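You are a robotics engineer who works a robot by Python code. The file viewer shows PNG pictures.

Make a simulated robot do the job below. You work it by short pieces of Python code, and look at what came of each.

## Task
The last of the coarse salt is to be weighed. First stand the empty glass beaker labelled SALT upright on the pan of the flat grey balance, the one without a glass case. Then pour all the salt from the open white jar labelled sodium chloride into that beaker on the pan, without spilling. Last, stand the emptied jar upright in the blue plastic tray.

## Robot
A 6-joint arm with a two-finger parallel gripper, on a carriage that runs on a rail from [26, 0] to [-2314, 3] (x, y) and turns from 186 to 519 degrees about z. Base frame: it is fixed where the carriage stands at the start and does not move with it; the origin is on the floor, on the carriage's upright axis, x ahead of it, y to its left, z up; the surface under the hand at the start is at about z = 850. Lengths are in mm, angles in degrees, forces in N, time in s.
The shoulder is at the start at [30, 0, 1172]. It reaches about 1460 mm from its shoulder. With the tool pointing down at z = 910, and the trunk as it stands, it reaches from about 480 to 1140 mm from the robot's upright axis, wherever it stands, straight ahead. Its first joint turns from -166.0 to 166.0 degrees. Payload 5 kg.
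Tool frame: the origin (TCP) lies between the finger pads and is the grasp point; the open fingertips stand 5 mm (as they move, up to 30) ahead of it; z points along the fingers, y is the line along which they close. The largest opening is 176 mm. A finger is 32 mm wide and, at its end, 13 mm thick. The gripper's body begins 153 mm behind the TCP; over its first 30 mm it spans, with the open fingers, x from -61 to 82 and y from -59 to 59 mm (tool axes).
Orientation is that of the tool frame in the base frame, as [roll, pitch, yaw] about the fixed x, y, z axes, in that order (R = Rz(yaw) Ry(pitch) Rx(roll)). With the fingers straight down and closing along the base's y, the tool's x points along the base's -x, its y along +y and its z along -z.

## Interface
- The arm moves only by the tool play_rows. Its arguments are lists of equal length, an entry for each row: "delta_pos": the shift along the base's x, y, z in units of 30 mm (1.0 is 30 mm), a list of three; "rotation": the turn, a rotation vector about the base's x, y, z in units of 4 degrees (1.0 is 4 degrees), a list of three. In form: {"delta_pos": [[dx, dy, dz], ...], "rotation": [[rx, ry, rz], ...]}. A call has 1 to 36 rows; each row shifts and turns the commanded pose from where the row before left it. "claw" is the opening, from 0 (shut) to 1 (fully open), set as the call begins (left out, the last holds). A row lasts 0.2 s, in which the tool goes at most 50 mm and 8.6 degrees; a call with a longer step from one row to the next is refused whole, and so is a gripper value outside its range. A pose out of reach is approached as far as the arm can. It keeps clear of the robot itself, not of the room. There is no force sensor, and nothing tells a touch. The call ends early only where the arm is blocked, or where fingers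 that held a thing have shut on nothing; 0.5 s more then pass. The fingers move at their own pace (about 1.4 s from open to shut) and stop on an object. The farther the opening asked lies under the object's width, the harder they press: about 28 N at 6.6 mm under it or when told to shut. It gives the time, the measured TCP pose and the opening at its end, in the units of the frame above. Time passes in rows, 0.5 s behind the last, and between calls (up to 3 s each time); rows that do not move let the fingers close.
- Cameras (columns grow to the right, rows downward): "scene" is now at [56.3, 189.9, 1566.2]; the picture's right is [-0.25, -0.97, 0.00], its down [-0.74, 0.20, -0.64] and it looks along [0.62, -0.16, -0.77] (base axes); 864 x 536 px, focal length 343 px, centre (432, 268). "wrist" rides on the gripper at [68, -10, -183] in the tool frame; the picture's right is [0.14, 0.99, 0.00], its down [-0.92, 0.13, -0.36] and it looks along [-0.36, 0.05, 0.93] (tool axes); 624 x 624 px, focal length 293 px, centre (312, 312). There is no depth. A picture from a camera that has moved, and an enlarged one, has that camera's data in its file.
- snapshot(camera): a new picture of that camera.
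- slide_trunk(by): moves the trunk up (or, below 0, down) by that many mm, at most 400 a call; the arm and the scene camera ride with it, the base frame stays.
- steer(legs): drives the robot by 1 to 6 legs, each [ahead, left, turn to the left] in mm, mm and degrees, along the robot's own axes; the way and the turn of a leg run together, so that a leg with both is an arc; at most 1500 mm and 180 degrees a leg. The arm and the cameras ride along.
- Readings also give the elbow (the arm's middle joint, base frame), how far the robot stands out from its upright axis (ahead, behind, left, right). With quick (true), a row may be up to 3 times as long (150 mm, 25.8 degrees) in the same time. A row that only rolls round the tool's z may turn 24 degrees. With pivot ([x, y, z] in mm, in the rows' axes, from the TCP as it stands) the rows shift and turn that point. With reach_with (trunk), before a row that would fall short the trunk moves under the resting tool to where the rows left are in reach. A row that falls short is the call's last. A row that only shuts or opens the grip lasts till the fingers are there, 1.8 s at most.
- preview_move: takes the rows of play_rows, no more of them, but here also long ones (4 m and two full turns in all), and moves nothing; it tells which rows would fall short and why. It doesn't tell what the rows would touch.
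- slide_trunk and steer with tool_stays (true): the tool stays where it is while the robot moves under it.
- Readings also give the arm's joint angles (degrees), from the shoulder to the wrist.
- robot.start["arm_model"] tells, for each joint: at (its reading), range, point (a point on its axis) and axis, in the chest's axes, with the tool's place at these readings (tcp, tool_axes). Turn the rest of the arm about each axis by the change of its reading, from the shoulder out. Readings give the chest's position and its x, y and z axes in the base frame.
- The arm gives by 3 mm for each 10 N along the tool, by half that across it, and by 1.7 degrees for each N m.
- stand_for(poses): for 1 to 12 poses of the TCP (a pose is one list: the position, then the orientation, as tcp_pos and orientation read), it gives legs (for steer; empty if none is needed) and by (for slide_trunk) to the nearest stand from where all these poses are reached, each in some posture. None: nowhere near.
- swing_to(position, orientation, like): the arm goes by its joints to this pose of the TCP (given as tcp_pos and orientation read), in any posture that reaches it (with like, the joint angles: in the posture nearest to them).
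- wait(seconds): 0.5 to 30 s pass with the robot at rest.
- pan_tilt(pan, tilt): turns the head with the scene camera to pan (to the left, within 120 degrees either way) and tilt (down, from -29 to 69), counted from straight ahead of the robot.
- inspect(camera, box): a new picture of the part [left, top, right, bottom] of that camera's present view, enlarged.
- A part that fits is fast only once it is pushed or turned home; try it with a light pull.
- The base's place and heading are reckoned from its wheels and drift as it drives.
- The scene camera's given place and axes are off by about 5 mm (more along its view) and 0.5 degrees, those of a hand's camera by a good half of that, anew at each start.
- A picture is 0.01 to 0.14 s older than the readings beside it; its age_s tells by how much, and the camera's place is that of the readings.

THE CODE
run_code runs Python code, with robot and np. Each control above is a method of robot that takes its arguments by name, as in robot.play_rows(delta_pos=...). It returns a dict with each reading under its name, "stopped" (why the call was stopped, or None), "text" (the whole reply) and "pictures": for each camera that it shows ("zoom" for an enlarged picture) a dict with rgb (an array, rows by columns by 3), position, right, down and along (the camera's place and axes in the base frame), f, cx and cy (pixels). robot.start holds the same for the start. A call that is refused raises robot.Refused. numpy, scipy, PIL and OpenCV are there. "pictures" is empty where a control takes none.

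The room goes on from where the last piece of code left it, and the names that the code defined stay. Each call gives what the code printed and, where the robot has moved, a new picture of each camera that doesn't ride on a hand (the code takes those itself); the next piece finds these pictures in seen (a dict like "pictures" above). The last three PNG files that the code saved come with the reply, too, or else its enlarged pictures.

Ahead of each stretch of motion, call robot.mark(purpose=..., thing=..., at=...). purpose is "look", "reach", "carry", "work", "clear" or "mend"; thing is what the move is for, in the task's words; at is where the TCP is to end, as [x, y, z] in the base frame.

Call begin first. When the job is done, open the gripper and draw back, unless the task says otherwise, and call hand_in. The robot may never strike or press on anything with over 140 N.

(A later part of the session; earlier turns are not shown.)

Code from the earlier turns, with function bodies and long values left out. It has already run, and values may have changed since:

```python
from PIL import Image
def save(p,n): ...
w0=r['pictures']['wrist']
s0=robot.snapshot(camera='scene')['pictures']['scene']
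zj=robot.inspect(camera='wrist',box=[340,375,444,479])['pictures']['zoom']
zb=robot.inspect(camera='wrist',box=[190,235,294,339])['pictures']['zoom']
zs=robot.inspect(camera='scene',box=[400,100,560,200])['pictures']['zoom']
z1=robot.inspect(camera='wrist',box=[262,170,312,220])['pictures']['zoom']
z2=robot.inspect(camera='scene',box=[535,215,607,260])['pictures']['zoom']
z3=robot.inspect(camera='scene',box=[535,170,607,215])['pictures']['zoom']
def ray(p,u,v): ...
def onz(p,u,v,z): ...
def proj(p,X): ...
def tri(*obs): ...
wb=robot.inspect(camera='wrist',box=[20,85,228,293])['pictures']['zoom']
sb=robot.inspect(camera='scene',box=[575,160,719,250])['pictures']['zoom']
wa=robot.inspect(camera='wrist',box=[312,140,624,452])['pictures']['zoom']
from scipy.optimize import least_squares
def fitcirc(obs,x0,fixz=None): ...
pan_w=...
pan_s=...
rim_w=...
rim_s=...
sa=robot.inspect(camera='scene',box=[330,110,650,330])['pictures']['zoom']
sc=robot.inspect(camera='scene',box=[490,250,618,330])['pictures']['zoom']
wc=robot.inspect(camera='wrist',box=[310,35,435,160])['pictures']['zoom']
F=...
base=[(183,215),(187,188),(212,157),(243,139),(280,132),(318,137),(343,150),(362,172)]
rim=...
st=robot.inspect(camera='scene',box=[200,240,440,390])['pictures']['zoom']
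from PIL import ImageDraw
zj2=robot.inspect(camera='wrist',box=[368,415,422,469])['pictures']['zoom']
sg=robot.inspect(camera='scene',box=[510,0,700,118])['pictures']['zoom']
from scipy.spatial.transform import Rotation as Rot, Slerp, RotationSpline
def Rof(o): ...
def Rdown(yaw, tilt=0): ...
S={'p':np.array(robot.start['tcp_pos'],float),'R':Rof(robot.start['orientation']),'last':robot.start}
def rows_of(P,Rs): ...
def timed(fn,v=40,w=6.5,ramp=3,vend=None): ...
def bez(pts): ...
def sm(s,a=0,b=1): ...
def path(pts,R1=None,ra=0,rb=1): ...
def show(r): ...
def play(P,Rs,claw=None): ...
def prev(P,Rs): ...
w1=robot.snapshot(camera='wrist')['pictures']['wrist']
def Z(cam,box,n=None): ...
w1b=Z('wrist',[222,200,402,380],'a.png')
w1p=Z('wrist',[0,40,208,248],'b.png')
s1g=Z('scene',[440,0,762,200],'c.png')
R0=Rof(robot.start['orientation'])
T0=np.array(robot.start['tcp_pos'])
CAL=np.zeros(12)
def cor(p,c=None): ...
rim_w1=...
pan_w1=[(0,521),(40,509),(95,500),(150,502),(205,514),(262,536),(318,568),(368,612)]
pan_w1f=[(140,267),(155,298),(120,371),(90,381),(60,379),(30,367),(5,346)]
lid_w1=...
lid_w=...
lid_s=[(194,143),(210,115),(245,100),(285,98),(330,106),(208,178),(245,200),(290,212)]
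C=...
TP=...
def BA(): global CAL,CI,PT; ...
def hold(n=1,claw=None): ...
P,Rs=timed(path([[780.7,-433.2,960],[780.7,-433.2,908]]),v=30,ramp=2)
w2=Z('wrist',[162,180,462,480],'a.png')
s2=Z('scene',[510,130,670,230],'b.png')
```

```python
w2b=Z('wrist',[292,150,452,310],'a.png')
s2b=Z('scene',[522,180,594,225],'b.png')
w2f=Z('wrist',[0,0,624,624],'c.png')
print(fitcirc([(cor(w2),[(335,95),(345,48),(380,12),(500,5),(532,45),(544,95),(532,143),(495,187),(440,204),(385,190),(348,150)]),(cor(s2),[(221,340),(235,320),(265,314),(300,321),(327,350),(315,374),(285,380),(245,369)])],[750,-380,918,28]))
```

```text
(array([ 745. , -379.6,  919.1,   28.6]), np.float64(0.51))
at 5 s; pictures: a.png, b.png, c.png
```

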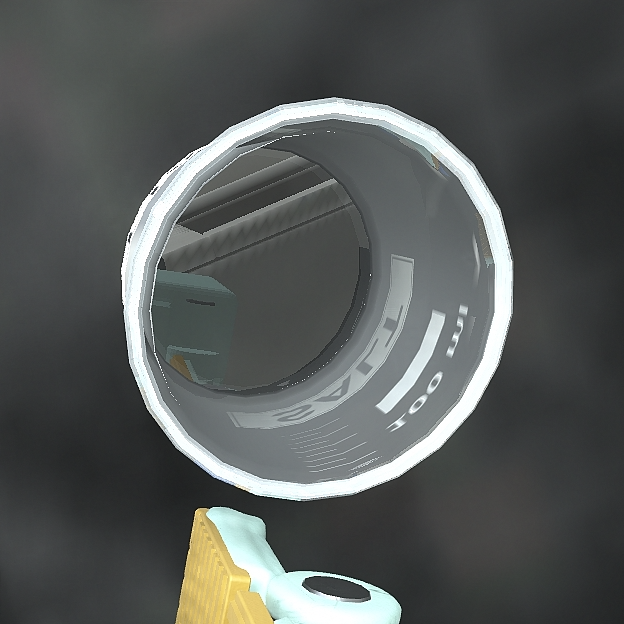

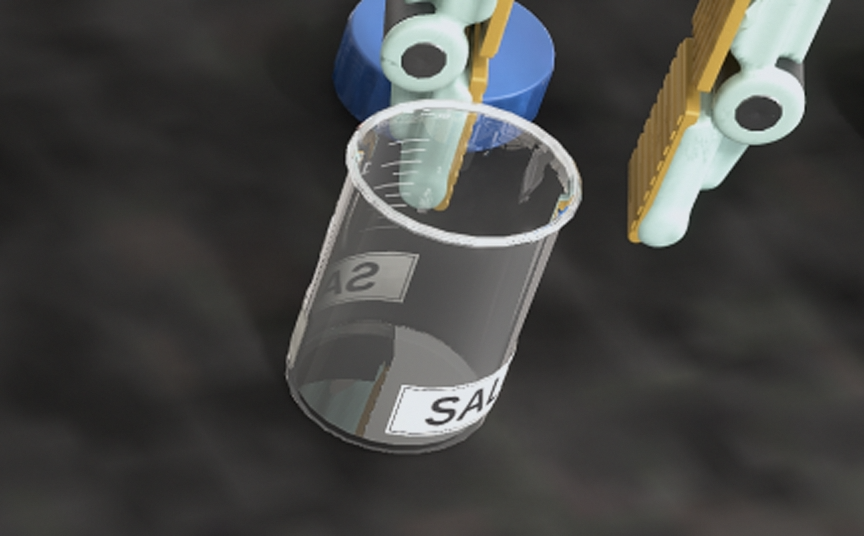

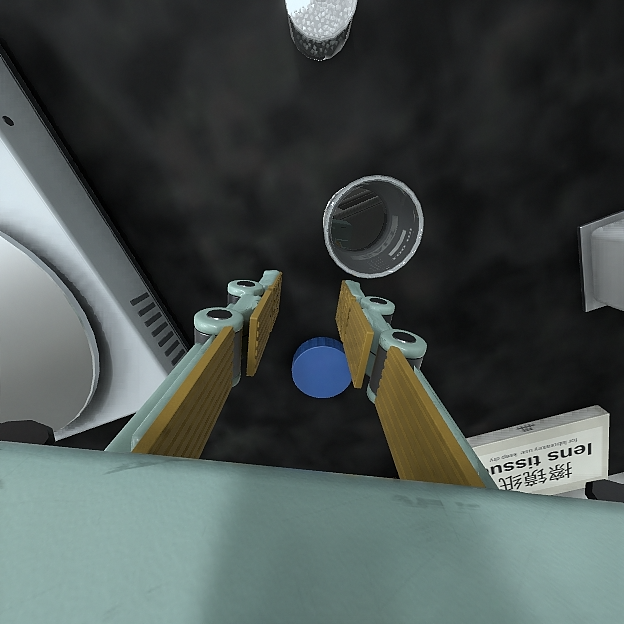

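```python
robot.mark(purpose='mend',thing='glass beaker labelled SALT',at=[745,-379.6,907])
ex=S['R'].apply([1,0,0]);ey=S['R'].apply([0,1,0]);p0=S['p'].copy();tg=np.array([745,-379.6,908])
dy=(tg-p0)@ey
P,Rs=timed(path([p0-3*ex+.7*dy*ey,p0+dy*ey,p0+20*ex+dy*ey,tg]),v=11,ramp=4)
r=play(P,Rs,claw=92/176)
w3=Z('wrist',[202,200,422,420],'a.png')
def circ_px(p,c,r,n=24):
    t=np.linspace(0,2*np.pi,n,endpoint=False);return proj(cor(p),np.stack([c[0]+r*np.cos(t),c[1]+r*np.sin(t),c[2]+0*t],1))
def over(p,ptsl,n):
    im=Image.fromarray(p['rgb']);d=ImageDraw.Draw(im)
    for pts in ptsl:
        for u,v in pts: d.ellipse([u-1.5,v-1.5,u+1.5,v+1.5],fill=(255,0,0))
    im.save(n)
over(w3,[circ_px(w3,[745,-379.6,919],28.5)],'a.png')
```

```text
t 8.4 tcp [744.7, -379.2, 906.8] ori [180.0, 0.4, 150.2] w 91.6 q [28.0, 45.6, 0.0, 98.6, -0.1, 35.5, 1.9] stopped None
at 8 s; pictures: scene, a.png
```

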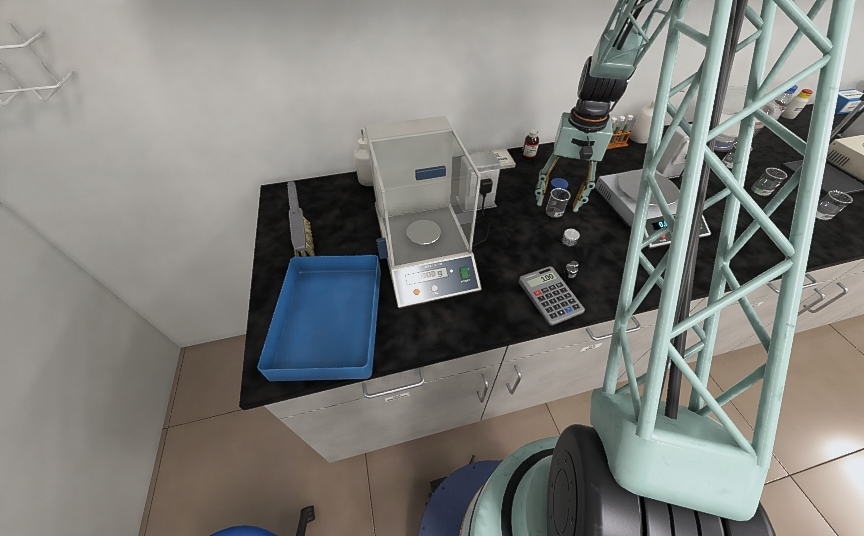

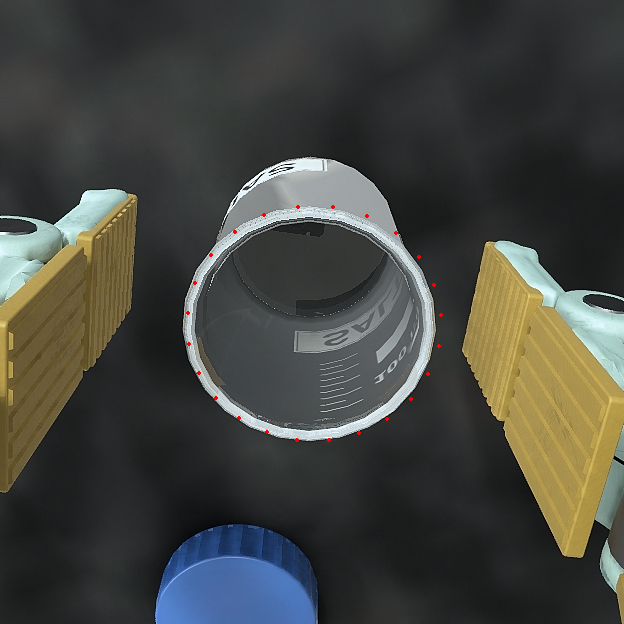

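```python
robot.mark(purpose='reach',thing='glass beaker labelled SALT',at=[745,-379.6,907])
r=hold(1,claw=46/176);rg=r
w4=Z('wrist',[202,200,422,420],'a.png')
over(w4,[circ_px(w4,[745,-379.6,919],28.5)],'a.png')
# arm model
AM=robot.start['arm_model'];AX=np.array(AM['axis']);PTS=np.array(AM['point']);Q0=np.array(AM['at']);RNG=np.array(AM['range'])
def fk(q,chest=None):
    ch=np.array(S['last']['chest position'] if chest is None else chest,float)
    R=np.eye(3);t=np.zeros(3);J=[]
    for i in range(7):
        J.append(R@PTS[i]+t+ch)
        if i==2: continue
        Ri=Rot.from_rotvec(AX[i]/np.linalg.norm(AX[i])*np.radians(q[i]-Q0[i])).as_matrix()
        t=t+R@(PTS[i]-Ri@PTS[i]);R=R@Ri
    return R@np.array(AM['tcp'])+t+ch,Rot.from_matrix(R@np.array(AM['tool_axes']).T),np.array(J)
II=[0,1,3,4,5,6]
def ik(p,R,q0,chest=None):
    def f(x):
        q=np.zeros(7);q[II]=x;a,b,_=fk(q,chest);return np.r_[a-p,5*(b*R.inv()).as_rotvec(degrees=True)]
    s=least_squares(f,np.array(q0,float)[II]);q=np.zeros(7);q[II]=s.x;return q,np.linalg.norm(s.fun)
a,b,_=fk(r['joint angles']);print(a,b.as_euler('xyz',degrees=True))
```

```text
t 9.9 tcp [744.6, -379.0, 906.8] ori [-179.9, 0.4, 150.2] w 51.8 q [27.9, 45.6, 0.0, 98.5, -0.1, 35.6, 1.9] stopped None
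[ 745.2 -379.7  907.2] [-179.9    0.3  150.3]
at 10 s; pictures: scene, a.png
```

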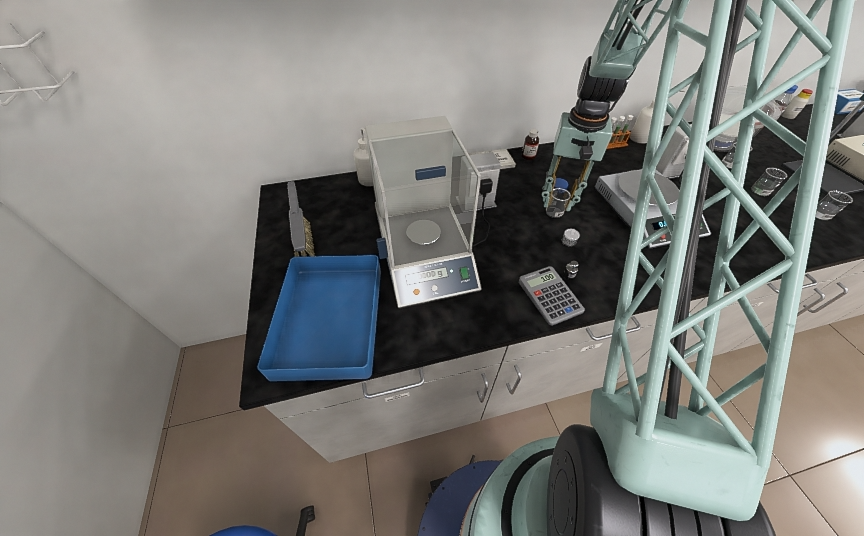

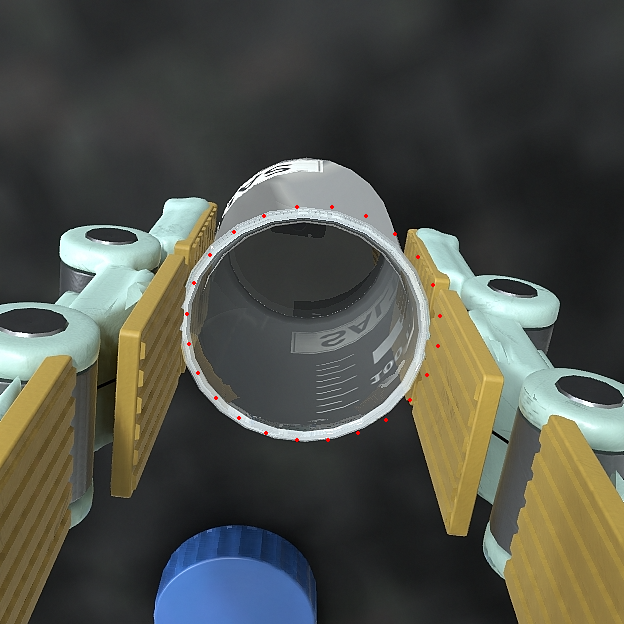

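```python
def ontool(p,u,v,ax,val):
    o,d=ray(cor(p),u,v);o=p['R'].inv().apply(o-p['tcp']);d=p['R'].inv().apply(d);return o+d*(val-o[ax])/d[ax]
for uv in [(392,188),(390,222),(369,303),(369,265),(333,384),(321,427)]: print(uv,ontool(s1g,*uv,1,58))
for uv in [(413,200),(529,200),(443,125),(583,100),(590,85),(535,177),(575,120),(485,8),(462,68)]: print(uv,ontool(s1g,*uv,0,0))
for uv in [(443,128),(487,8),(462,68),(452,70)]: print(uv,ontool(s1g,*uv,1,52))
print('socket',tri((cor(sa),448,235),(cor(wa),70,330),(cor(w1),514,223),(cor(w2f),578,226)), tri((cor(wa),58,396),(cor(w1),524,288),(cor(w2f),585,311)))
print('top',tri((cor(zs),505,281),(cor(wa),84,467)),tri((cor(zs),333,303),(cor(wa),198,479)),tri((cor(zs),541,342),(cor(wa),92,407)))
print('wall',onz(cor(zj),0,275,848.7),onz(cor(zj),620,342,848.7),onz(cor(s0),261,185,848.7),onz(cor(s0),540,144,848.7),onz(cor(w1),620,407,848.7))
print('jar',fitcirc([(cor(zj),base)],[1074,-78,850,33],fixz=851))
print('case',tri((cor(sa),408,157),(cor(wa),613,137)),[onz(cor(zs),u,v,1152) for u,v in [(243,85),(287,160),(435,400)]],onz(cor(wa),218,385,860))
print('weigh bottle',tri((cor(z1),315,310),(cor(z2),447,232),(cor(w1),322,63)))
for al in (-45,-60,-75,-90,-100,-110):
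  for u in (20,25):
    R=Rdown(al+180,-(90+u));p=np.array([712,-650,1067.])
    q,e=ik(p,R,[25,50,0,120,-50 if al<-45 else 0,-90,0]);print(al,u,q,round(e,1),fk(q)[2][5])
```

```text
(392, 188) [ -49.5   58.  -228.2]
(390, 222) [   9.7   58.  -221.7]
(369, 303) [  44.4   58.  -165.1]
(369, 265) [ -38.4   58.  -163.3]
(333, 384) [-22.3  58.  -46.6]
(321, 427) [-7.8 58.  -4.1]
(413, 200) [   0.    43.8 -237.8]
(529, 200) [   0.   -47.7 -247. ]
(443, 125) [   0.    40.2 -296.1]
(583, 100) [   0.   -55.6 -321.5]
(590, 85) [   0.   -55.9 -331.7]
(535, 177) [   0.   -44.8 -264.7]
(575, 120) [   0.   -56.2 -307.7]
(485, 8) [   0.    38.8 -374.9]
(462, 68) [   0.    40.6 -336.1]
(443, 128) [  83.9   52.  -318.9]
(487, 8) [  96.4   52.  -395.3]
(462, 68) [  77.1   52.  -355.5]
(452, 70) [  32.3   52.  -342.4]
socket (array([ 816.2, -217.2,  850.5]), [0.4, 1.2, 0.7, 1.5]) (array([ 893.1, -217.3,  852.3]), [0.3, 0.7, 1.0])
top (array([ 885.3, -211.2, 1000.1]), [0.7, 0.7]) (array([ 883.4, -112.6, 1002.5]), [0.3, 0.3]) (array([ 832.4, -213.2,  994.3]), [0.6, 0.6])
wall [1119.6 -180.   848.7] [1119.3   83.9  848.7] [1120.   509.3  848.7] [1117.7 -511.4  848.7] [1120.3 -114.   848.7]
jar (array([1069.4,  -76.3,  851. ,   37.4]), np.float64(0.17))
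case (array([ 592.7,  -49.8, 1151.2]), [0.6, 0.6]) [array([ 839.9,  -45.8, 1152. ]), array([ 771.5,  -46.2, 1152. ]), array([ 591.7,  -49.8, 1152. ])] [853.7 -52.3 860. ]
weigh bottle (array([ 621.3, -362.1,  878.5]), [0.6, 0.7, 0.6])
-45 20 [  42.9   63.2    0.   118.7    2.1 -112.     0.1] 0.0 [ 490.8 -428.7  953.1]
-45 25 [  42.9   65.8    0.   116.1    2.1 -116.9    0.1] 0.0 [ 498.7 -436.5  926.2]
-60 20 [  35.7   63.4    0.   116.4   24.2 -109.8   -0.1] 0.0 [ 555.6 -379.   953.1]
-60 25 [  36.1   65.9    0.   113.9   23.8 -114.8   -0.1] 0.0 [ 561.2 -388.6  926.2]
-75 20 [  30.    64.     0.   110.4   43.7 -106.    -4.1] 0.0 [ 631.1 -347.7  953.1]
-75 25 [  30.6   66.5    0.   108.2   42.8 -111.1   -4. ] 0.0 [ 634.  -358.5  926.2]
-90 20 [  26.3   65.5    0.   101.3   60.2 -103.8  -12.1] 0.0 [ 712.1 -337.1  953.1]
-90 25 [  27.    67.9    0.    99.5   58.5 -108.8  -11.9] 0.0 [ 712.1 -348.2  926.2]
-100 20 [  24.9   67.2    0.    93.8   69.5 -104.2  -18.9] 0.0 [ 766.4 -341.9  953.1]
-100 25 [  25.6   69.4    0.    92.2   67.3 -108.9  -18.7] 0.0 [ 764.5 -352.8  926.2]
-110 20 [  24.2   69.4    0.    85.3   77.4 -106.2  -26.4] 0.0 [ 819.1 -356.   953.1]
-110 25 [  25.    71.5    0.    84.    74.7 -110.6  -26.2] 0.0 [ 815.3 -366.4  926.2]
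at 10 s; pictures: none, as the robot has not moved
```

```python
robot.mark(purpose='carry',thing='glass beaker labelled SALT',at=[714,-646,978])
p0=S['p'].copy()
fn=path([p0+[0,0,60],p0+[-4,-35,125],[716,-625,1035],[714,-646,1020],[714,-646,990]],Rdown(135),.15,.8)
P,Rs=timed(fn,v=36,ramp=3)
# ease the last 12 mm
P=P[:-1]+[np.array([714,-646,z]) for z in (987,983.5,981,979.3,978.3)];Rs=Rs[:-1]+[Rs[-1]]*5
print(np.array(P))
r=play(P,Rs)
w5=Z('wrist',[0,0,624,624],'a.png')
s5=Z('scene',[575,150,735,250],'b.png')
```

```text
[[ 745.  -379.6  910.2]
 [ 744.9 -380.3  927. ]
 [ 744.3 -385.3  957.7]
 [ 742.7 -399.6  987.7]
 [ 739.8 -424.6 1009.5]
 [ 736.1 -455.4 1021.8]
 [ 732.3 -488.  1028.3]
 [ 728.4 -521.1 1031.6]
 [ 724.4 -554.3 1032.6]
 [ 720.6 -587.5 1031.5]
 [ 716.8 -620.5 1027.2]
 [ 714.2 -643.7 1008.8]
 [ 714.  -646.   992.2]
 [ 714.  -646.   987. ]
 [ 714.  -646.   983.5]
 [ 714.  -646.   981. ]
 [ 714.  -646.   979.3]
 [ 714.  -646.   978.3]]
t 13.7 tcp [713.1, -645.7, 978.4] ori [-179.9, 0.3, 135.0] w 51.8 q [43.4, 50.6, 0.0, 75.1, -0.1, 53.9, 1.6] stopped None
at 14 s; pictures: scene, a.png, b.png
```

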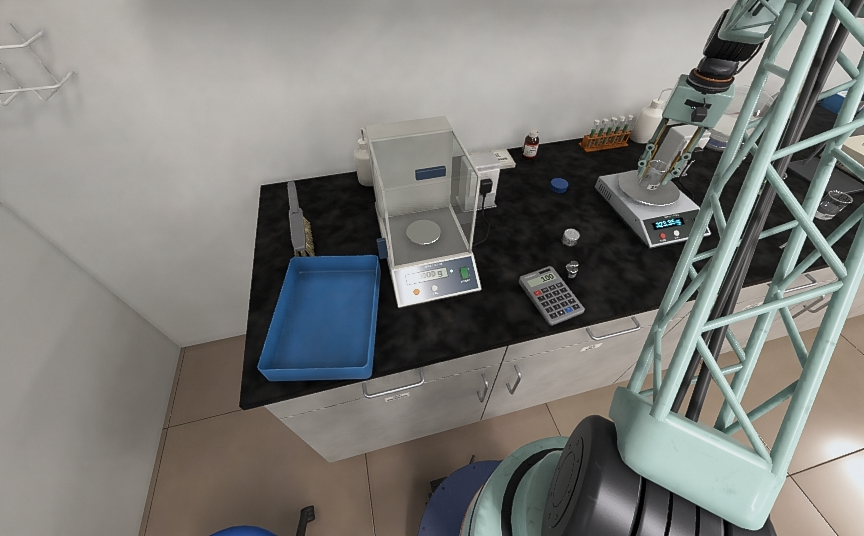

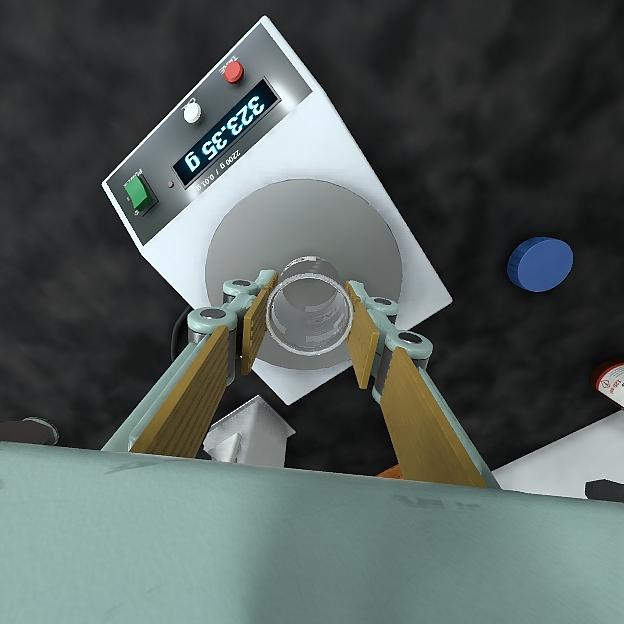

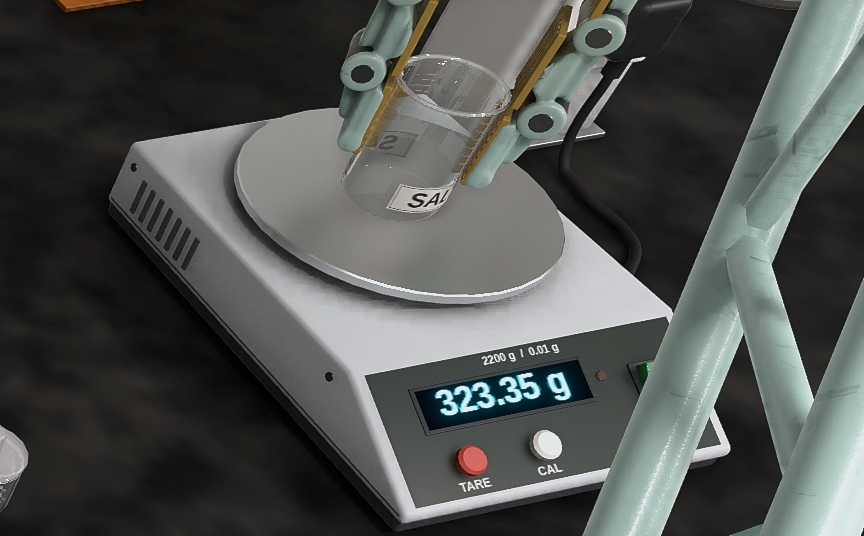

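```python
JC=np.array([1069.4,-76.3,925.]);RG=Rdown(25,44);zt=RG.apply([0,0,1])
pre=JC-115*zt+[0,0,35];print(pre)
p0=S['p'].copy()
B=bez([p0,p0+[0,0,70],p0+[10,20,140],[850,-380,1150],pre-70*zt+[0,-30,10],pre])
fn=lambda s:(B(s),Rdown(135-110*sm(s,.12,.92),44*sm(s,.35,.98)))
P,Rs=timed(fn,v=42,w=7,ramp=3)
prev(P,Rs)
q=r['joint angles']
for p,R in zip(P,Rs):
    q,e=ik(p,R,q);print(p,q,fk(q)[2][5])
```

```text
[ 997.  -110.1 1042.7]
26 rows; every row is in reach
[ 714. -646.  981.] [43.3 50.7  0.  74.6  0.  54.7  1.7] [ 714.  -645.9 1314. ]
[ 714.2 -645.6 1001.3] [43.3 49.7  0.  74.   0.  56.2  1.7] [ 714.3 -645.5 1334.3]
[ 716.3 -641.4 1038.9] [43.  48.   0.  72.9  0.  59.2  2. ] [ 716.4 -641.3 1371.9]
[ 723.4 -627.5 1074.8] [42.1 46.1  0.  72.1  0.  61.8  6.8] [ 723.4 -627.4 1407.8]
[ 731.6 -611.3 1092.6] [41.  45.   0.  72.   0.  62.9 14.6] [ 731.7 -611.2 1425.6]
[ 740.1 -594.7 1103.6] [39.9 44.2  0.  72.3  0.  63.5 22.5] [ 740.2 -594.7 1436.6]
[ 749.1 -577.1 1111.8] [38.7 43.6  0.  72.6  0.  63.9 30.5] [ 749.3 -577.3 1444.8]
[ 758.6 -558.5 1118.2] [37.6 43.3  0.  72.4  0.5 64.9 38.1] [ 759.8 -562.8 1451.2]
[ 768.5 -539.1 1123.3] [36.7 43.3  0.  71.8  1.7 66.4 45.2] [ 770.2 -551.3 1456. ]
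[ 778.7 -519.  1127.2] [35.9 43.3  0.  71.3  3.4 67.8 51.8] [ 779.2 -542.  1459.5]
[ 789.2 -498.2 1130.3] [35.2 43.3  0.  71.   5.7 68.8 58.1] [ 785.9 -533.6 1461.4]
[ 800.1 -476.6 1132.6] [34.6 43.2  0.  71.3  8.5 69.1 63.9] [ 790.  -525.3 1461.8]
[ 811.3 -454.1 1134.1] [34.1 42.8  0.  72.2 11.7 68.6 69.3] [ 791.3 -516.2 1460.6]
[ 823.  -430.6 1134.8] [33.6 42.2  0.  73.7 15.2 67.2 74.2] [ 789.8 -505.2 1457.6]
[ 835.2 -405.9 1134.7] [33.  41.4  0.  76.  19.1 64.7 78.5] [ 785.7 -491.5 1452.7]
[ 848.1 -379.6 1133.8] [32.3 40.4  0.  79.1 23.5 61.3 82.2] [ 779.5 -474.1 1445.7]
[ 861.9 -351.4 1131.9] [31.3 39.3  0.  82.7 28.5 56.9 85. ] [ 771.8 -452.1 1436.2]
[ 876.9 -320.6 1128.7] [30.  38.1  0.  86.8 34.3 51.5 86.7] [ 763.2 -424.6 1423.9]
[ 893.6 -286.5 1123.6] [28.3 37.   0.  91.4 41.5 45.4 86.7] [ 754.9 -390.5 1407.9]
[ 911.5 -250.8 1116.2] [26.1 36.3  0.  95.7 50.3 39.3 84.4] [ 748.9 -352.1 1388.6]
[ 929.7 -215.9 1106.4] [23.6 36.2  0.  99.1 60.4 34.1 79.7] [ 747.1 -313.4 1367.3]
[ 948.3 -182.2 1093.6] [ 21.   36.9   0.  101.4  71.1  30.4  73.1] [ 750.8 -277.3 1344.2]
[ 967.4 -150.5 1077. ] [ 18.6  38.3   0.  102.2  80.1  28.6  66.4] [ 761.1 -246.8 1320. ]
[ 985.8 -124.  1057.2] [ 16.5  40.2   0.  101.8  85.8  27.5  62.2] [ 776.2 -221.8 1296.8]
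[ 995.7 -111.6 1044.5] [ 15.5  41.4   0.  101.2  87.8  26.8  61. ] [ 786.1 -209.4 1284.1]
[ 997.  -110.1 1042.7] [ 15.3  41.6   0.  101.1  88.   26.7  60.8] [ 787.4 -207.9 1282.3]
at 14 s; pictures: scene
```

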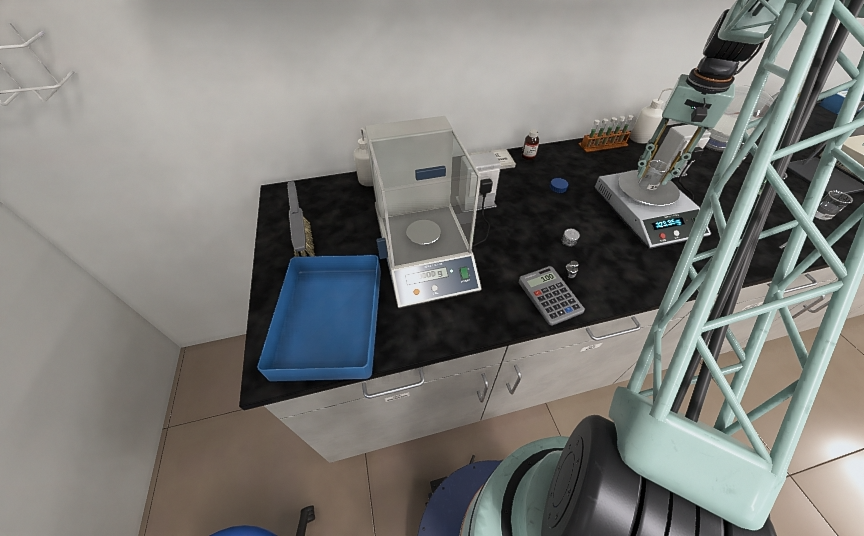

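```python
robot.mark(purpose='clear',thing='glass beaker labelled SALT',at=[714,-646,978])
hold(1,claw=96/176)
robot.mark(purpose='reach',thing='open white jar labelled sodium chloride',at=JC.tolist())
r=play(P,Rs)
w6=Z('wrist',[0,0,624,624],'a.png')
s6b=Z('scene',[590,145,750,245],'b.png')
s6g=Z('scene',[360,0,682,200],'c.png')
```

```text
t 14.7 tcp [713.1, -646.3, 975.0] ori [-179.9, 0.3, 135.0] w 95.5 q [43.4, 50.7, 0.0, 75.1, -0.1, 54.0, 1.6] stopped None
t 20.4 tcp [996.0, -109.2, 1042.6] ori [179.8, -43.8, 25.2] w 95.5 q [15.3, 41.4, 0.0, 101.4, 88.1, 26.4, 60.7] stopped None
at 20 s; pictures: scene, a.png, b.png, c.png
```

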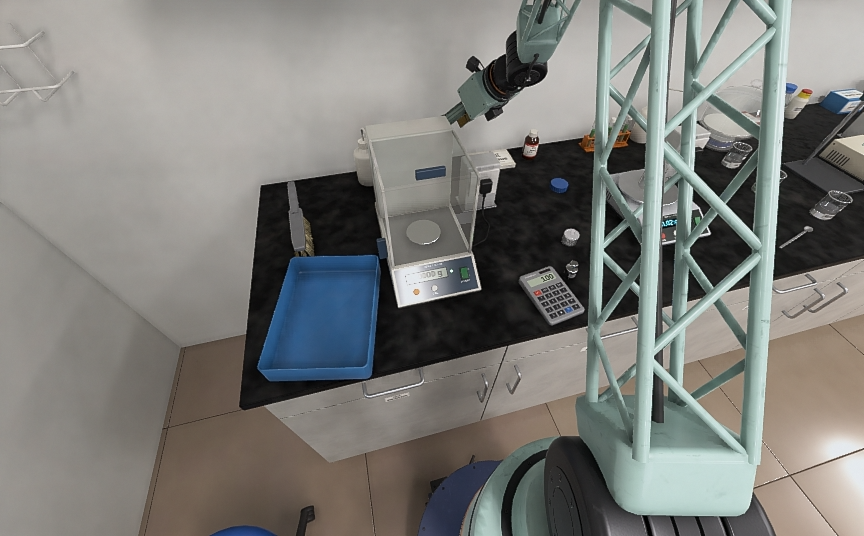

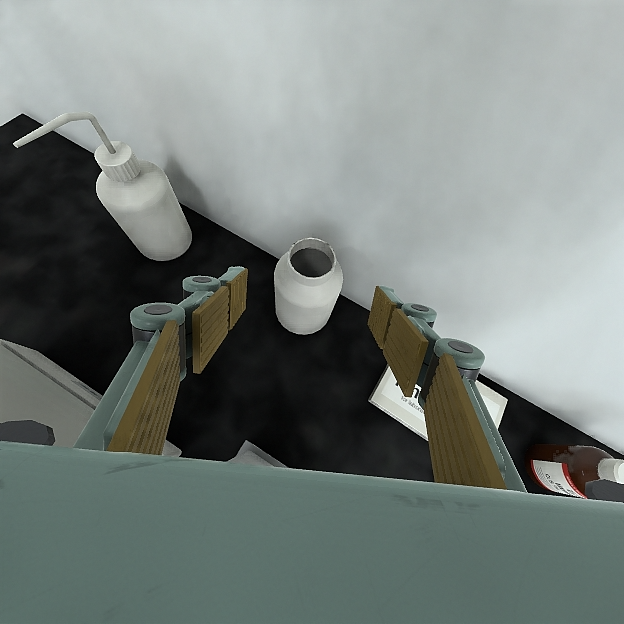

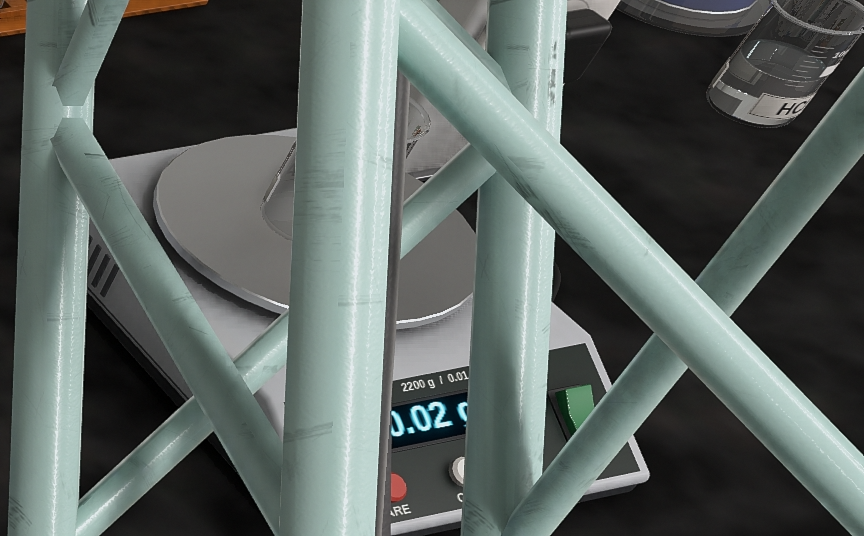

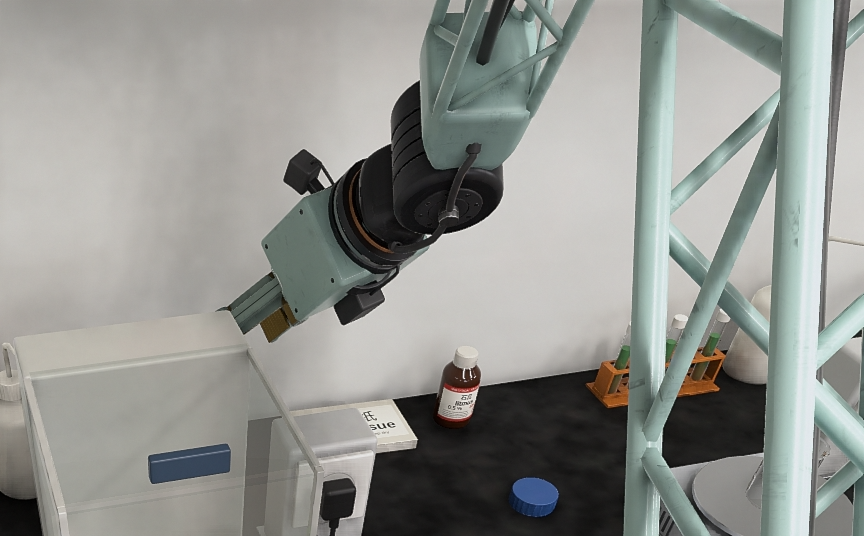

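```python
w6j=Z('wrist',[250,225,370,345],'a.png')
s6h=Z('scene',[435,45,571,130],'b.png')
w6s=Z('wrist',[0,290,312,602],'c.png')
for uv in [(343,325),(384,302),(363,305),(334,303)]: print(uv,ontool(s6g,*uv,0,-61))
for uv in [(262,241),(296,323),(305,195),(345,280)]: print(uv,ontool(s6g,*uv,1,-57))
```

```text
(343, 325) [ -61.   -14.3 -165.6]
(384, 302) [ -61.    20.2 -190.6]
(363, 305) [ -61.   -37.5 -224.3]
(334, 303) [ -61.  -126.8 -289.8]
(262, 241) [  37.5  -57.  -161.8]
(296, 323) [ -40.3  -57.  -156.5]
(305, 195) [  38.8  -57.  -235.8]
(345, 280) [ -38.   -57.  -237.4]
at 20 s; pictures: a.png, b.png, c.png
```

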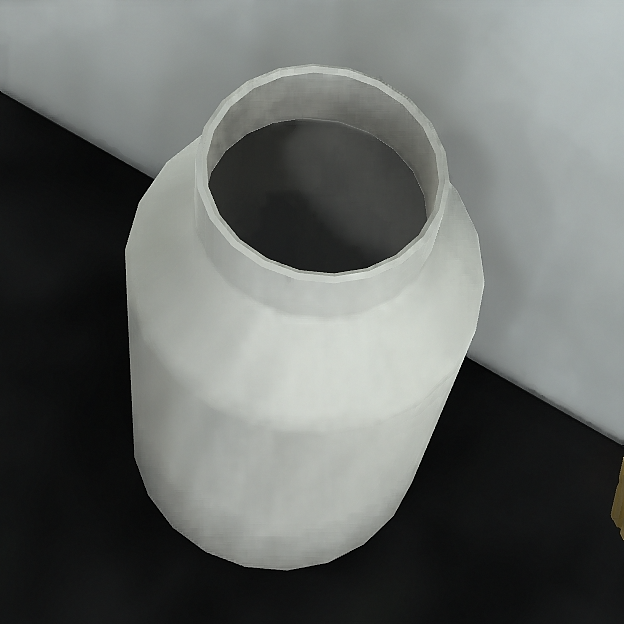

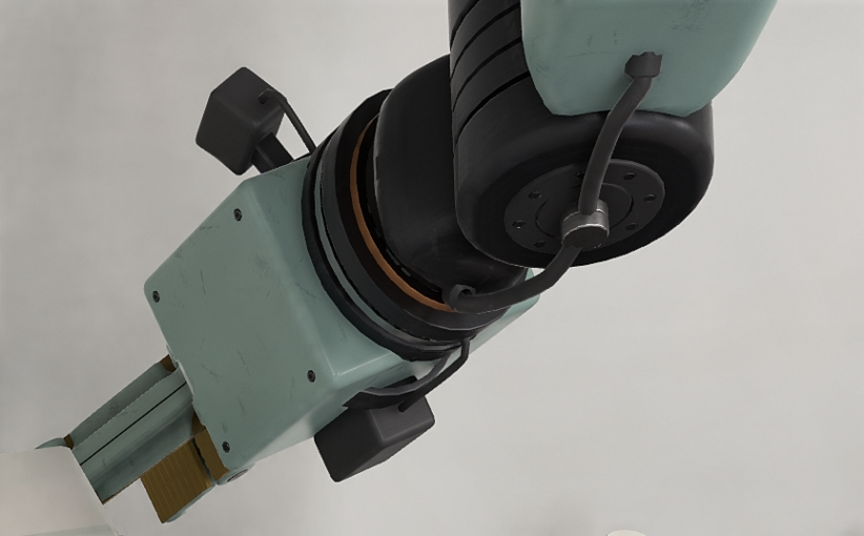

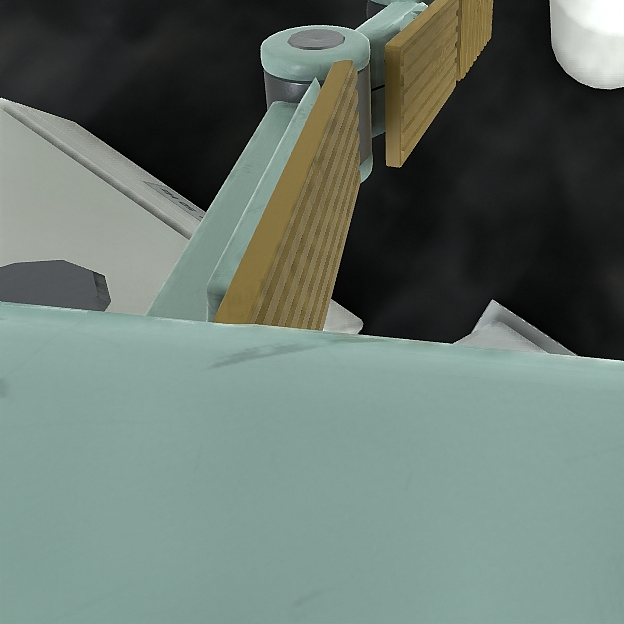

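```python
jr6=[(315,65),(280,69),(245,84),(218,108),(200,141),(196,175),(203,205),(222,240),(262,268),(300,280),(335,282),(370,277),(402,260),(428,238),(444,205),(448,170),(440,135),(418,103),(385,82),(350,69)]
jb6=[(135,457),(148,493),(172,527),(207,552),(247,567),(287,570),(325,564),(363,545),(393,516)]
C['jrim']=([(zj,rim),(w6j,jr6)],[1069,-76,980,24]);C['jbase']=([(zj,base),(w6j,jb6)],[1069,-76,851,37])
F['tare'].append((w5,233.5,70));F['cal'].append((w5,191,111.5))
BA()
print('wall',onz(cor(w6j),0,91,848.7),onz(cor(w6j),620,441,848.7),onz(cor(w6),22,113,848.7))
print('socket plate bl',onz(cor(w6s),492,299,850.5),'bal back',onz(cor(w6s),0,98,925),onz(cor(w6s),362,322,925))
print('top',tri((cor(zs),505,281),(cor(wa),84,467)),tri((cor(zs),333,303),(cor(wa),198,479)))
def boxpts(lo,hi,n=9):
    g=np.stack(np.meshgrid(*[np.linspace(a,b,n) for a,b in zip(lo,hi)],indexing='ij'),-1).reshape(-1,3)
    m=((g==np.array(lo))|(g==np.array(hi))).any(1);return g[m]
def hand(w):
    h=w/2;t=np.linspace(0,2*np.pi,24,endpoint=False)
    sph=np.random.RandomState(0).randn(300,3);sph/=np.linalg.norm(sph,axis=1)[:,None]
    return {'tip':np.r_[boxpts([-16,h,-18],[16,h+14,25],5),boxpts([-16,-h-14,-18],[16,-h,25],5)],
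     'fing':np.r_[boxpts([-20,h,-150],[20,h+30,-8]),boxpts([-20,-h-30,-150],[20,-h,-8])],
     'body':boxpts([-39,-59,-238],[39,59,-153],17),'box':boxpts([-61,-20,-205],[-38,20,-163]),'cam':boxpts([50,-25,-212],[92,6,-176]),
     'flange':np.concatenate([np.stack([50*np.cos(t),50*np.sin(t),z+0*t],1) for z in (-240,-262,-285)]),'wrist':sph*70+[0,0,-333]}
OB={'socket':([816,-217,848],[889,-110,1003]),'abal':([515,-52,848],[857,160,1155]),'wall':([1119,-2000,0],[1300,900,3000]),'bench':([375,-2000,700],[1119,510,849]),
'tissue':([985,-360,848],[1080,-215,872]),'fbal':([530,-755,848],[810,-552,905]),'pan':([628,-738,848],[797,-568,920]),'wbottle':([598,-385,848],[645,-338,892]),
'sock2':([815,-900,848],[895,-780,1003]),'litmus':([1030,-500,848],[1075,-450,950]),'wash':([1030,100,848],[1110,200,1090]),'lid':([830,-480,848],[885,-424,866]),'weight':([490,-320,848],[535,-280,905])}
def clear(p,R,w,extra=None,top=4):
    H=hand(w);out=[]
    if extra is not None:H['jar']=extra
    for hn,pts in H.items():
        X=R.apply(pts)+p
        for on,(lo,hi) in OB.items():
            d=np.maximum(np.array(lo)-X,X-np.array(hi));sd=np.linalg.norm(np.maximum(d,0),axis=1)+np.minimum(d.max(1),0)
            out.append((round(float(sd.min()),1),hn,on))
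    return sorted(out)[:top]
for ph in (20,25,30):
  for e in (36,38,40,42):
    R=Rdown(ph,90-e);print(ph,e,clear(JC-4*R.apply([0,0,1]),R,92))
```

```text
cal [0.53, -1.5, -0.8, 0.05, 0.19, 0.2, 2.58, 3.85, 6.12, -0.15, -0.28, -0.12]
tare [ 549.9 -596.6  881.3] [ 0.4 -0.2 -0.7 -0.2 -0.6 -1.2  0.   1.4]
cal [ 549.3 -641.5  881.7] [ 0.  -0.9  0.1 -0.2  0.8  0.4]
screw [ 614.  -551.8  891.8] [-0.   0.1 -0.2  0.1 -0.2 -0. ]
pc1 [ 602.1 -559.5  901.5] [-0.4  0.5 -0.6  0.3 -0.5 -0.3]
pc2 [ 535.6 -559.5  868.6] [ 0.1  0.5 -0.2  0.3 -0.6 -0.1]
d1 [ 508.1 -176.4  865.7] [-0.1 -0.  -0.1 -0.1]
d2 [ 518.6 -251.3  864.5] [0.3 0.1 0.2 0.3]
d3 [ 498.9 -254.1  863.6] [0.3 0.1 0.2 0.3]
d4 [ 488.3 -179.1  864. ] [0.3 0.1 0.2 0.2]
dot [ 404.1 -218.3  861.1] [0.1 0.  0.1 0.1]
plus [ 410.6 -260.9  860.9] [0. 0. 0. 0.]
aor [531.8 105.3 886.4] [0.1 0.1 0.  0.1]
acal [531.7  60.2 886.3] [-0.1 -0.1 -0.1 -0.1]
aled [561.    9.4 901. ] [0.1 0.  0.  0.1]
rim [ 779.6 -432.8  916.6   28.5] 0.48
pan [ 712.  -652.2  917.1   84.6] 1.16
lid [ 857.3 -451.3  863.5   27.4] 0.47
jrim [1071.7  -74.4  976.7   24.2] 0.47
jbase [1071.8  -74.7  846.4   37.8] 0.2
pads [ 15.6  26.2 -15.1] [-0.7 -0.4  0.4 -0.2  0.9  0.6 -0.8  0.1 -0.4  0.5 -1.2  0.2 -1.2 -0.6
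  0.4 -0.4]
wall [1120.    47.4  848.7] [1121.  -155.1  848.7] [1119.   502.5  848.7]
socket plate bl [ 895.5 -104.3  850.5] bal back [856.1 140.3 925. ] [864.4 -66.4 925. ]
top (array([ 885.1, -210.8,  998.1]), [0.7, 0.7]) (array([ 883.2, -112.3, 1000.7]), [0.3, 0.3])
20 36 [(-10.7, 'box', 'socket'), (4.3, 'tip', 'wall'), (4.7, 'body', 'socket'), (21.7, 'fing', 'wall')]
20 38 [(-4.8, 'box', 'socket'), (4.3, 'tip', 'wall'), (11.2, 'body', 'socket'), (20.9, 'fing', 'wall')]
20 40 [(-0.5, 'box', 'socket'), (4.3, 'tip', 'wall'), (17.6, 'body', 'socket'), (20.2, 'fing', 'wall')]
20 42 [(4.4, 'tip', 'wall'), (4.6, 'box', 'socket'), (19.4, 'fing', 'wall'), (24.3, 'body', 'socket')]
25 36 [(-7.6, 'box', 'socket'), (0.3, 'tip', 'wall'), (2.8, 'body', 'socket'), (15.6, 'fing', 'wall')]
25 38 [(-3.9, 'box', 'socket'), (0.3, 'tip', 'wall'), (9.1, 'body', 'socket'), (14.9, 'fing', 'wall')]
25 40 [(0.3, 'tip', 'wall'), (2.2, 'box', 'socket'), (14.2, 'fing', 'wall'), (15.8, 'body', 'socket')]
25 42 [(0.4, 'tip', 'wall'), (7.7, 'box', 'socket'), (13.4, 'fing', 'wall'), (22.0, 'body', 'socket')]
30 36 [(-4.5, 'box', 'socket'), (-3.3, 'tip', 'wall'), (1.5, 'body', 'socket'), (9.8, 'fing', 'wall')]
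30 38 [(-3.3, 'tip', 'wall'), (-0.6, 'box', 'socket'), (6.5, 'body', 'socket'), (9.1, 'fing', 'wall')]
30 40 [(-3.2, 'tip', 'wall'), (5.6, 'box', 'socket'), (8.4, 'fing', 'wall'), (12.7, 'body', 'socket')]
30 42 [(-3.2, 'tip', 'wall'), (7.7, 'fing', 'wall'), (12.0, 'box', 'socket'), (19.1, 'body', 'socket')]
at 20 s; pictures: none, as the robot has not moved
```

```python
OB['wall']=([1122,-2000,0],[1300,900,3000]);OB['socket']=([816,-217,846],[887,-110,1001]);OB['bench']=([375,-2000,700],[1122,510,847])
JC=np.array([1071.8,-74.6,924.5]);RG=Rdown(20,48);zt=RG.apply([0,0,1]);yt=RG.apply([0,1,0])
G=JC-10*zt-1*yt
fn=path([G-70*zt+[0,0,24],G-30*zt+[0,0,9],G],RG,0,.6)
P,Rs=timed(fn,v=22,ramp=4)
for p,R in zip(P,Rs): print(p,clear(p+3*R.apply([0,0,1]),R,91,top=3),((JC-p)@R.apply([0,1,0])).round(1))
prev(P,Rs)
robot.mark(purpose='reach',thing='open white jar labelled sodium chloride',at=G.tolist())
r=play(P,Rs,claw=91/176)
w7=Z('wrist',[142,130,482,470]);over(w7,[circ_px(w7,[1071.8,-74.6,976.7],24.2),circ_px(w7,[1071.8,-74.6,846.4],37.8)],'a.png')
s7=Z('scene',[420,80,580,180],'b.png')
```

```text
[ 997.3 -109.8 1042.1] [(36.2, 'fing', 'abal'), (52.7, 'body', 'abal'), (71.5, 'tip', 'wall')] -0.4
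[ 999.7 -107.8 1037. ] [(35.2, 'fing', 'abal'), (51.8, 'body', 'abal'), (69.2, 'tip', 'wall')] 0.2
[1005.3 -103.7 1025.7] [(32.6, 'fing', 'abal'), (49.1, 'body', 'abal'), (63.9, 'tip', 'wall')] 0.9
[1013.7  -98.3 1010. ] [(29.0, 'fing', 'abal'), (44.5, 'body', 'abal'), (56.4, 'tip', 'wall')] 0.7
[1023.   -93.3  993.9] [(29.6, 'fing', 'abal'), (39.6, 'body', 'abal'), (48.2, 'tip', 'wall')] 0.3
[1032.8  -88.6  977.9] [(35.7, 'fing', 'abal'), (35.9, 'body', 'abal'), (39.0, 'box', 'socket')] 0.2
[1043.   -84.3  962.2] [(22.9, 'box', 'socket'), (29.0, 'tip', 'wall'), (35.0, 'body', 'abal')] 0.7
[1053.2  -80.4  947.2] [(12.2, 'box', 'socket'), (18.9, 'tip', 'wall'), (32.3, 'body', 'socket')] 1.0
[1060.7  -77.6  936.5] [(9.7, 'box', 'socket'), (11.4, 'tip', 'wall'), (26.4, 'fing', 'wall')] 1.0
[1064.1  -76.4  931.8] [(8.0, 'tip', 'wall'), (8.5, 'box', 'socket'), (23.0, 'fing', 'wall')] 1.0
[1064.5  -76.2  931.2] [(7.6, 'tip', 'wall'), (8.4, 'box', 'socket'), (22.6, 'fing', 'wall')] 1.0
11 rows; every row is in reach
t 23.1 tcp [1064.6, -78.4, 928.5] ori [-179.8, -48.0, 20.1] w 90.9 q [11.5, 52.2, 0.0, 97.2, 117.4, 26.1, 37.6] stopped None
at 23 s; pictures: scene, a.png, b.png
```

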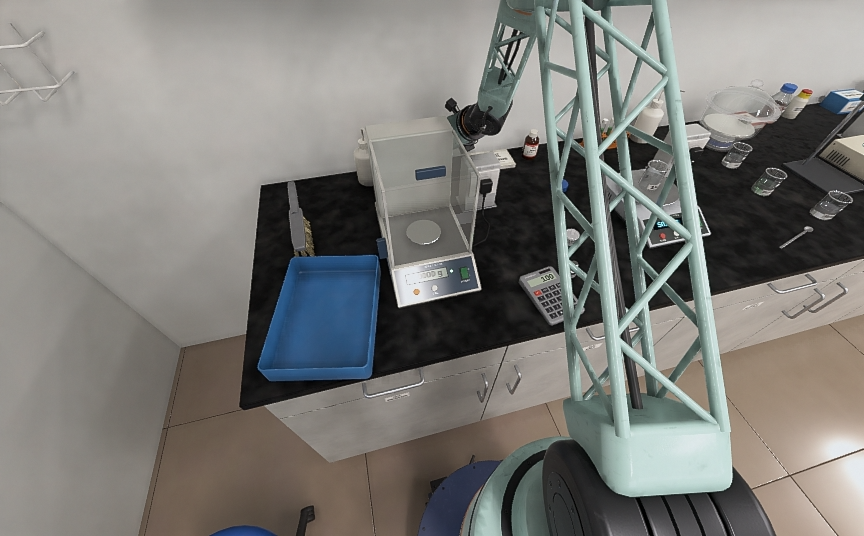

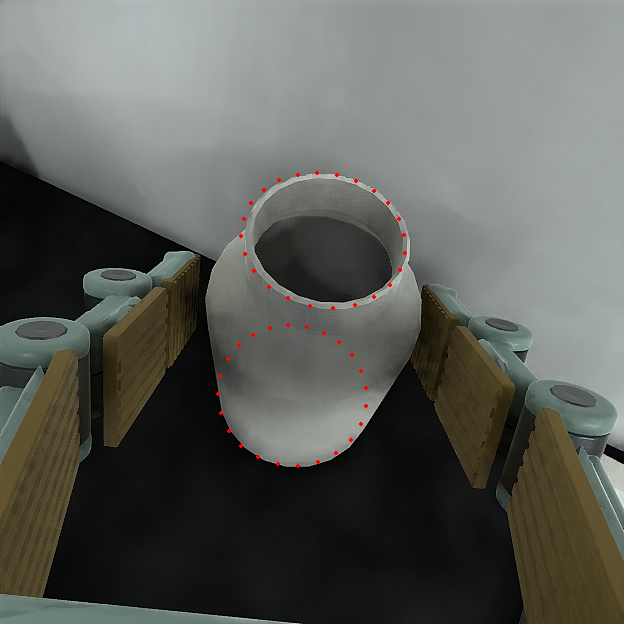

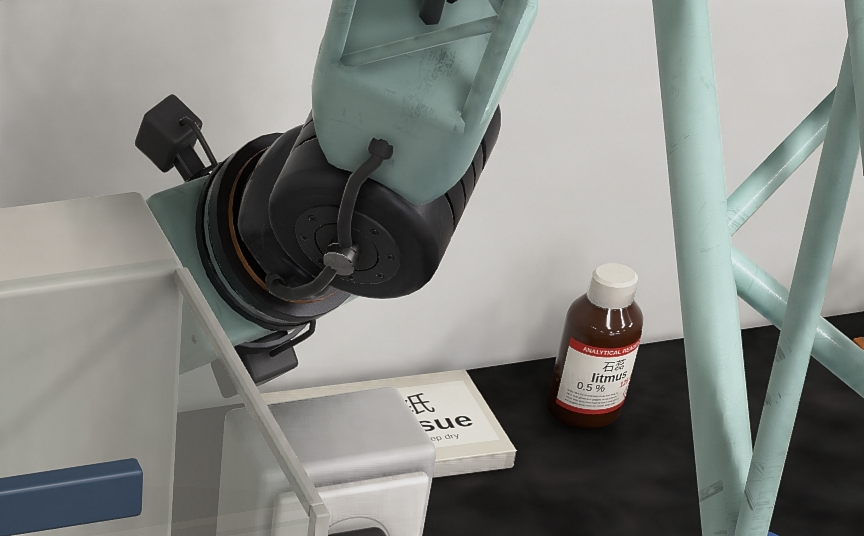

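```python
r=hold(1,claw=64/176);rj=r
w8=Z('wrist',[222,200,402,380],'a.png')
s8=Z('scene',[610,150,706,210]);over(s8,[circ_px(s8,[713.5,-646,986.5],28.5),circ_px(s8,[713.5,-646,917],26.2)],'b.png')
s8r=Z('scene',[690,70,864,260],'c.png')
```

```text
t 23.8 tcp [1064.5, -78.3, 928.7] ori [-179.9, -48.0, 19.6] w 72.3 q [11.4, 52.1, 0.0, 97.4, 118.5, 25.9, 36.9] stopped None
at 24 s; pictures: scene, a.png, b.png, c.png
```

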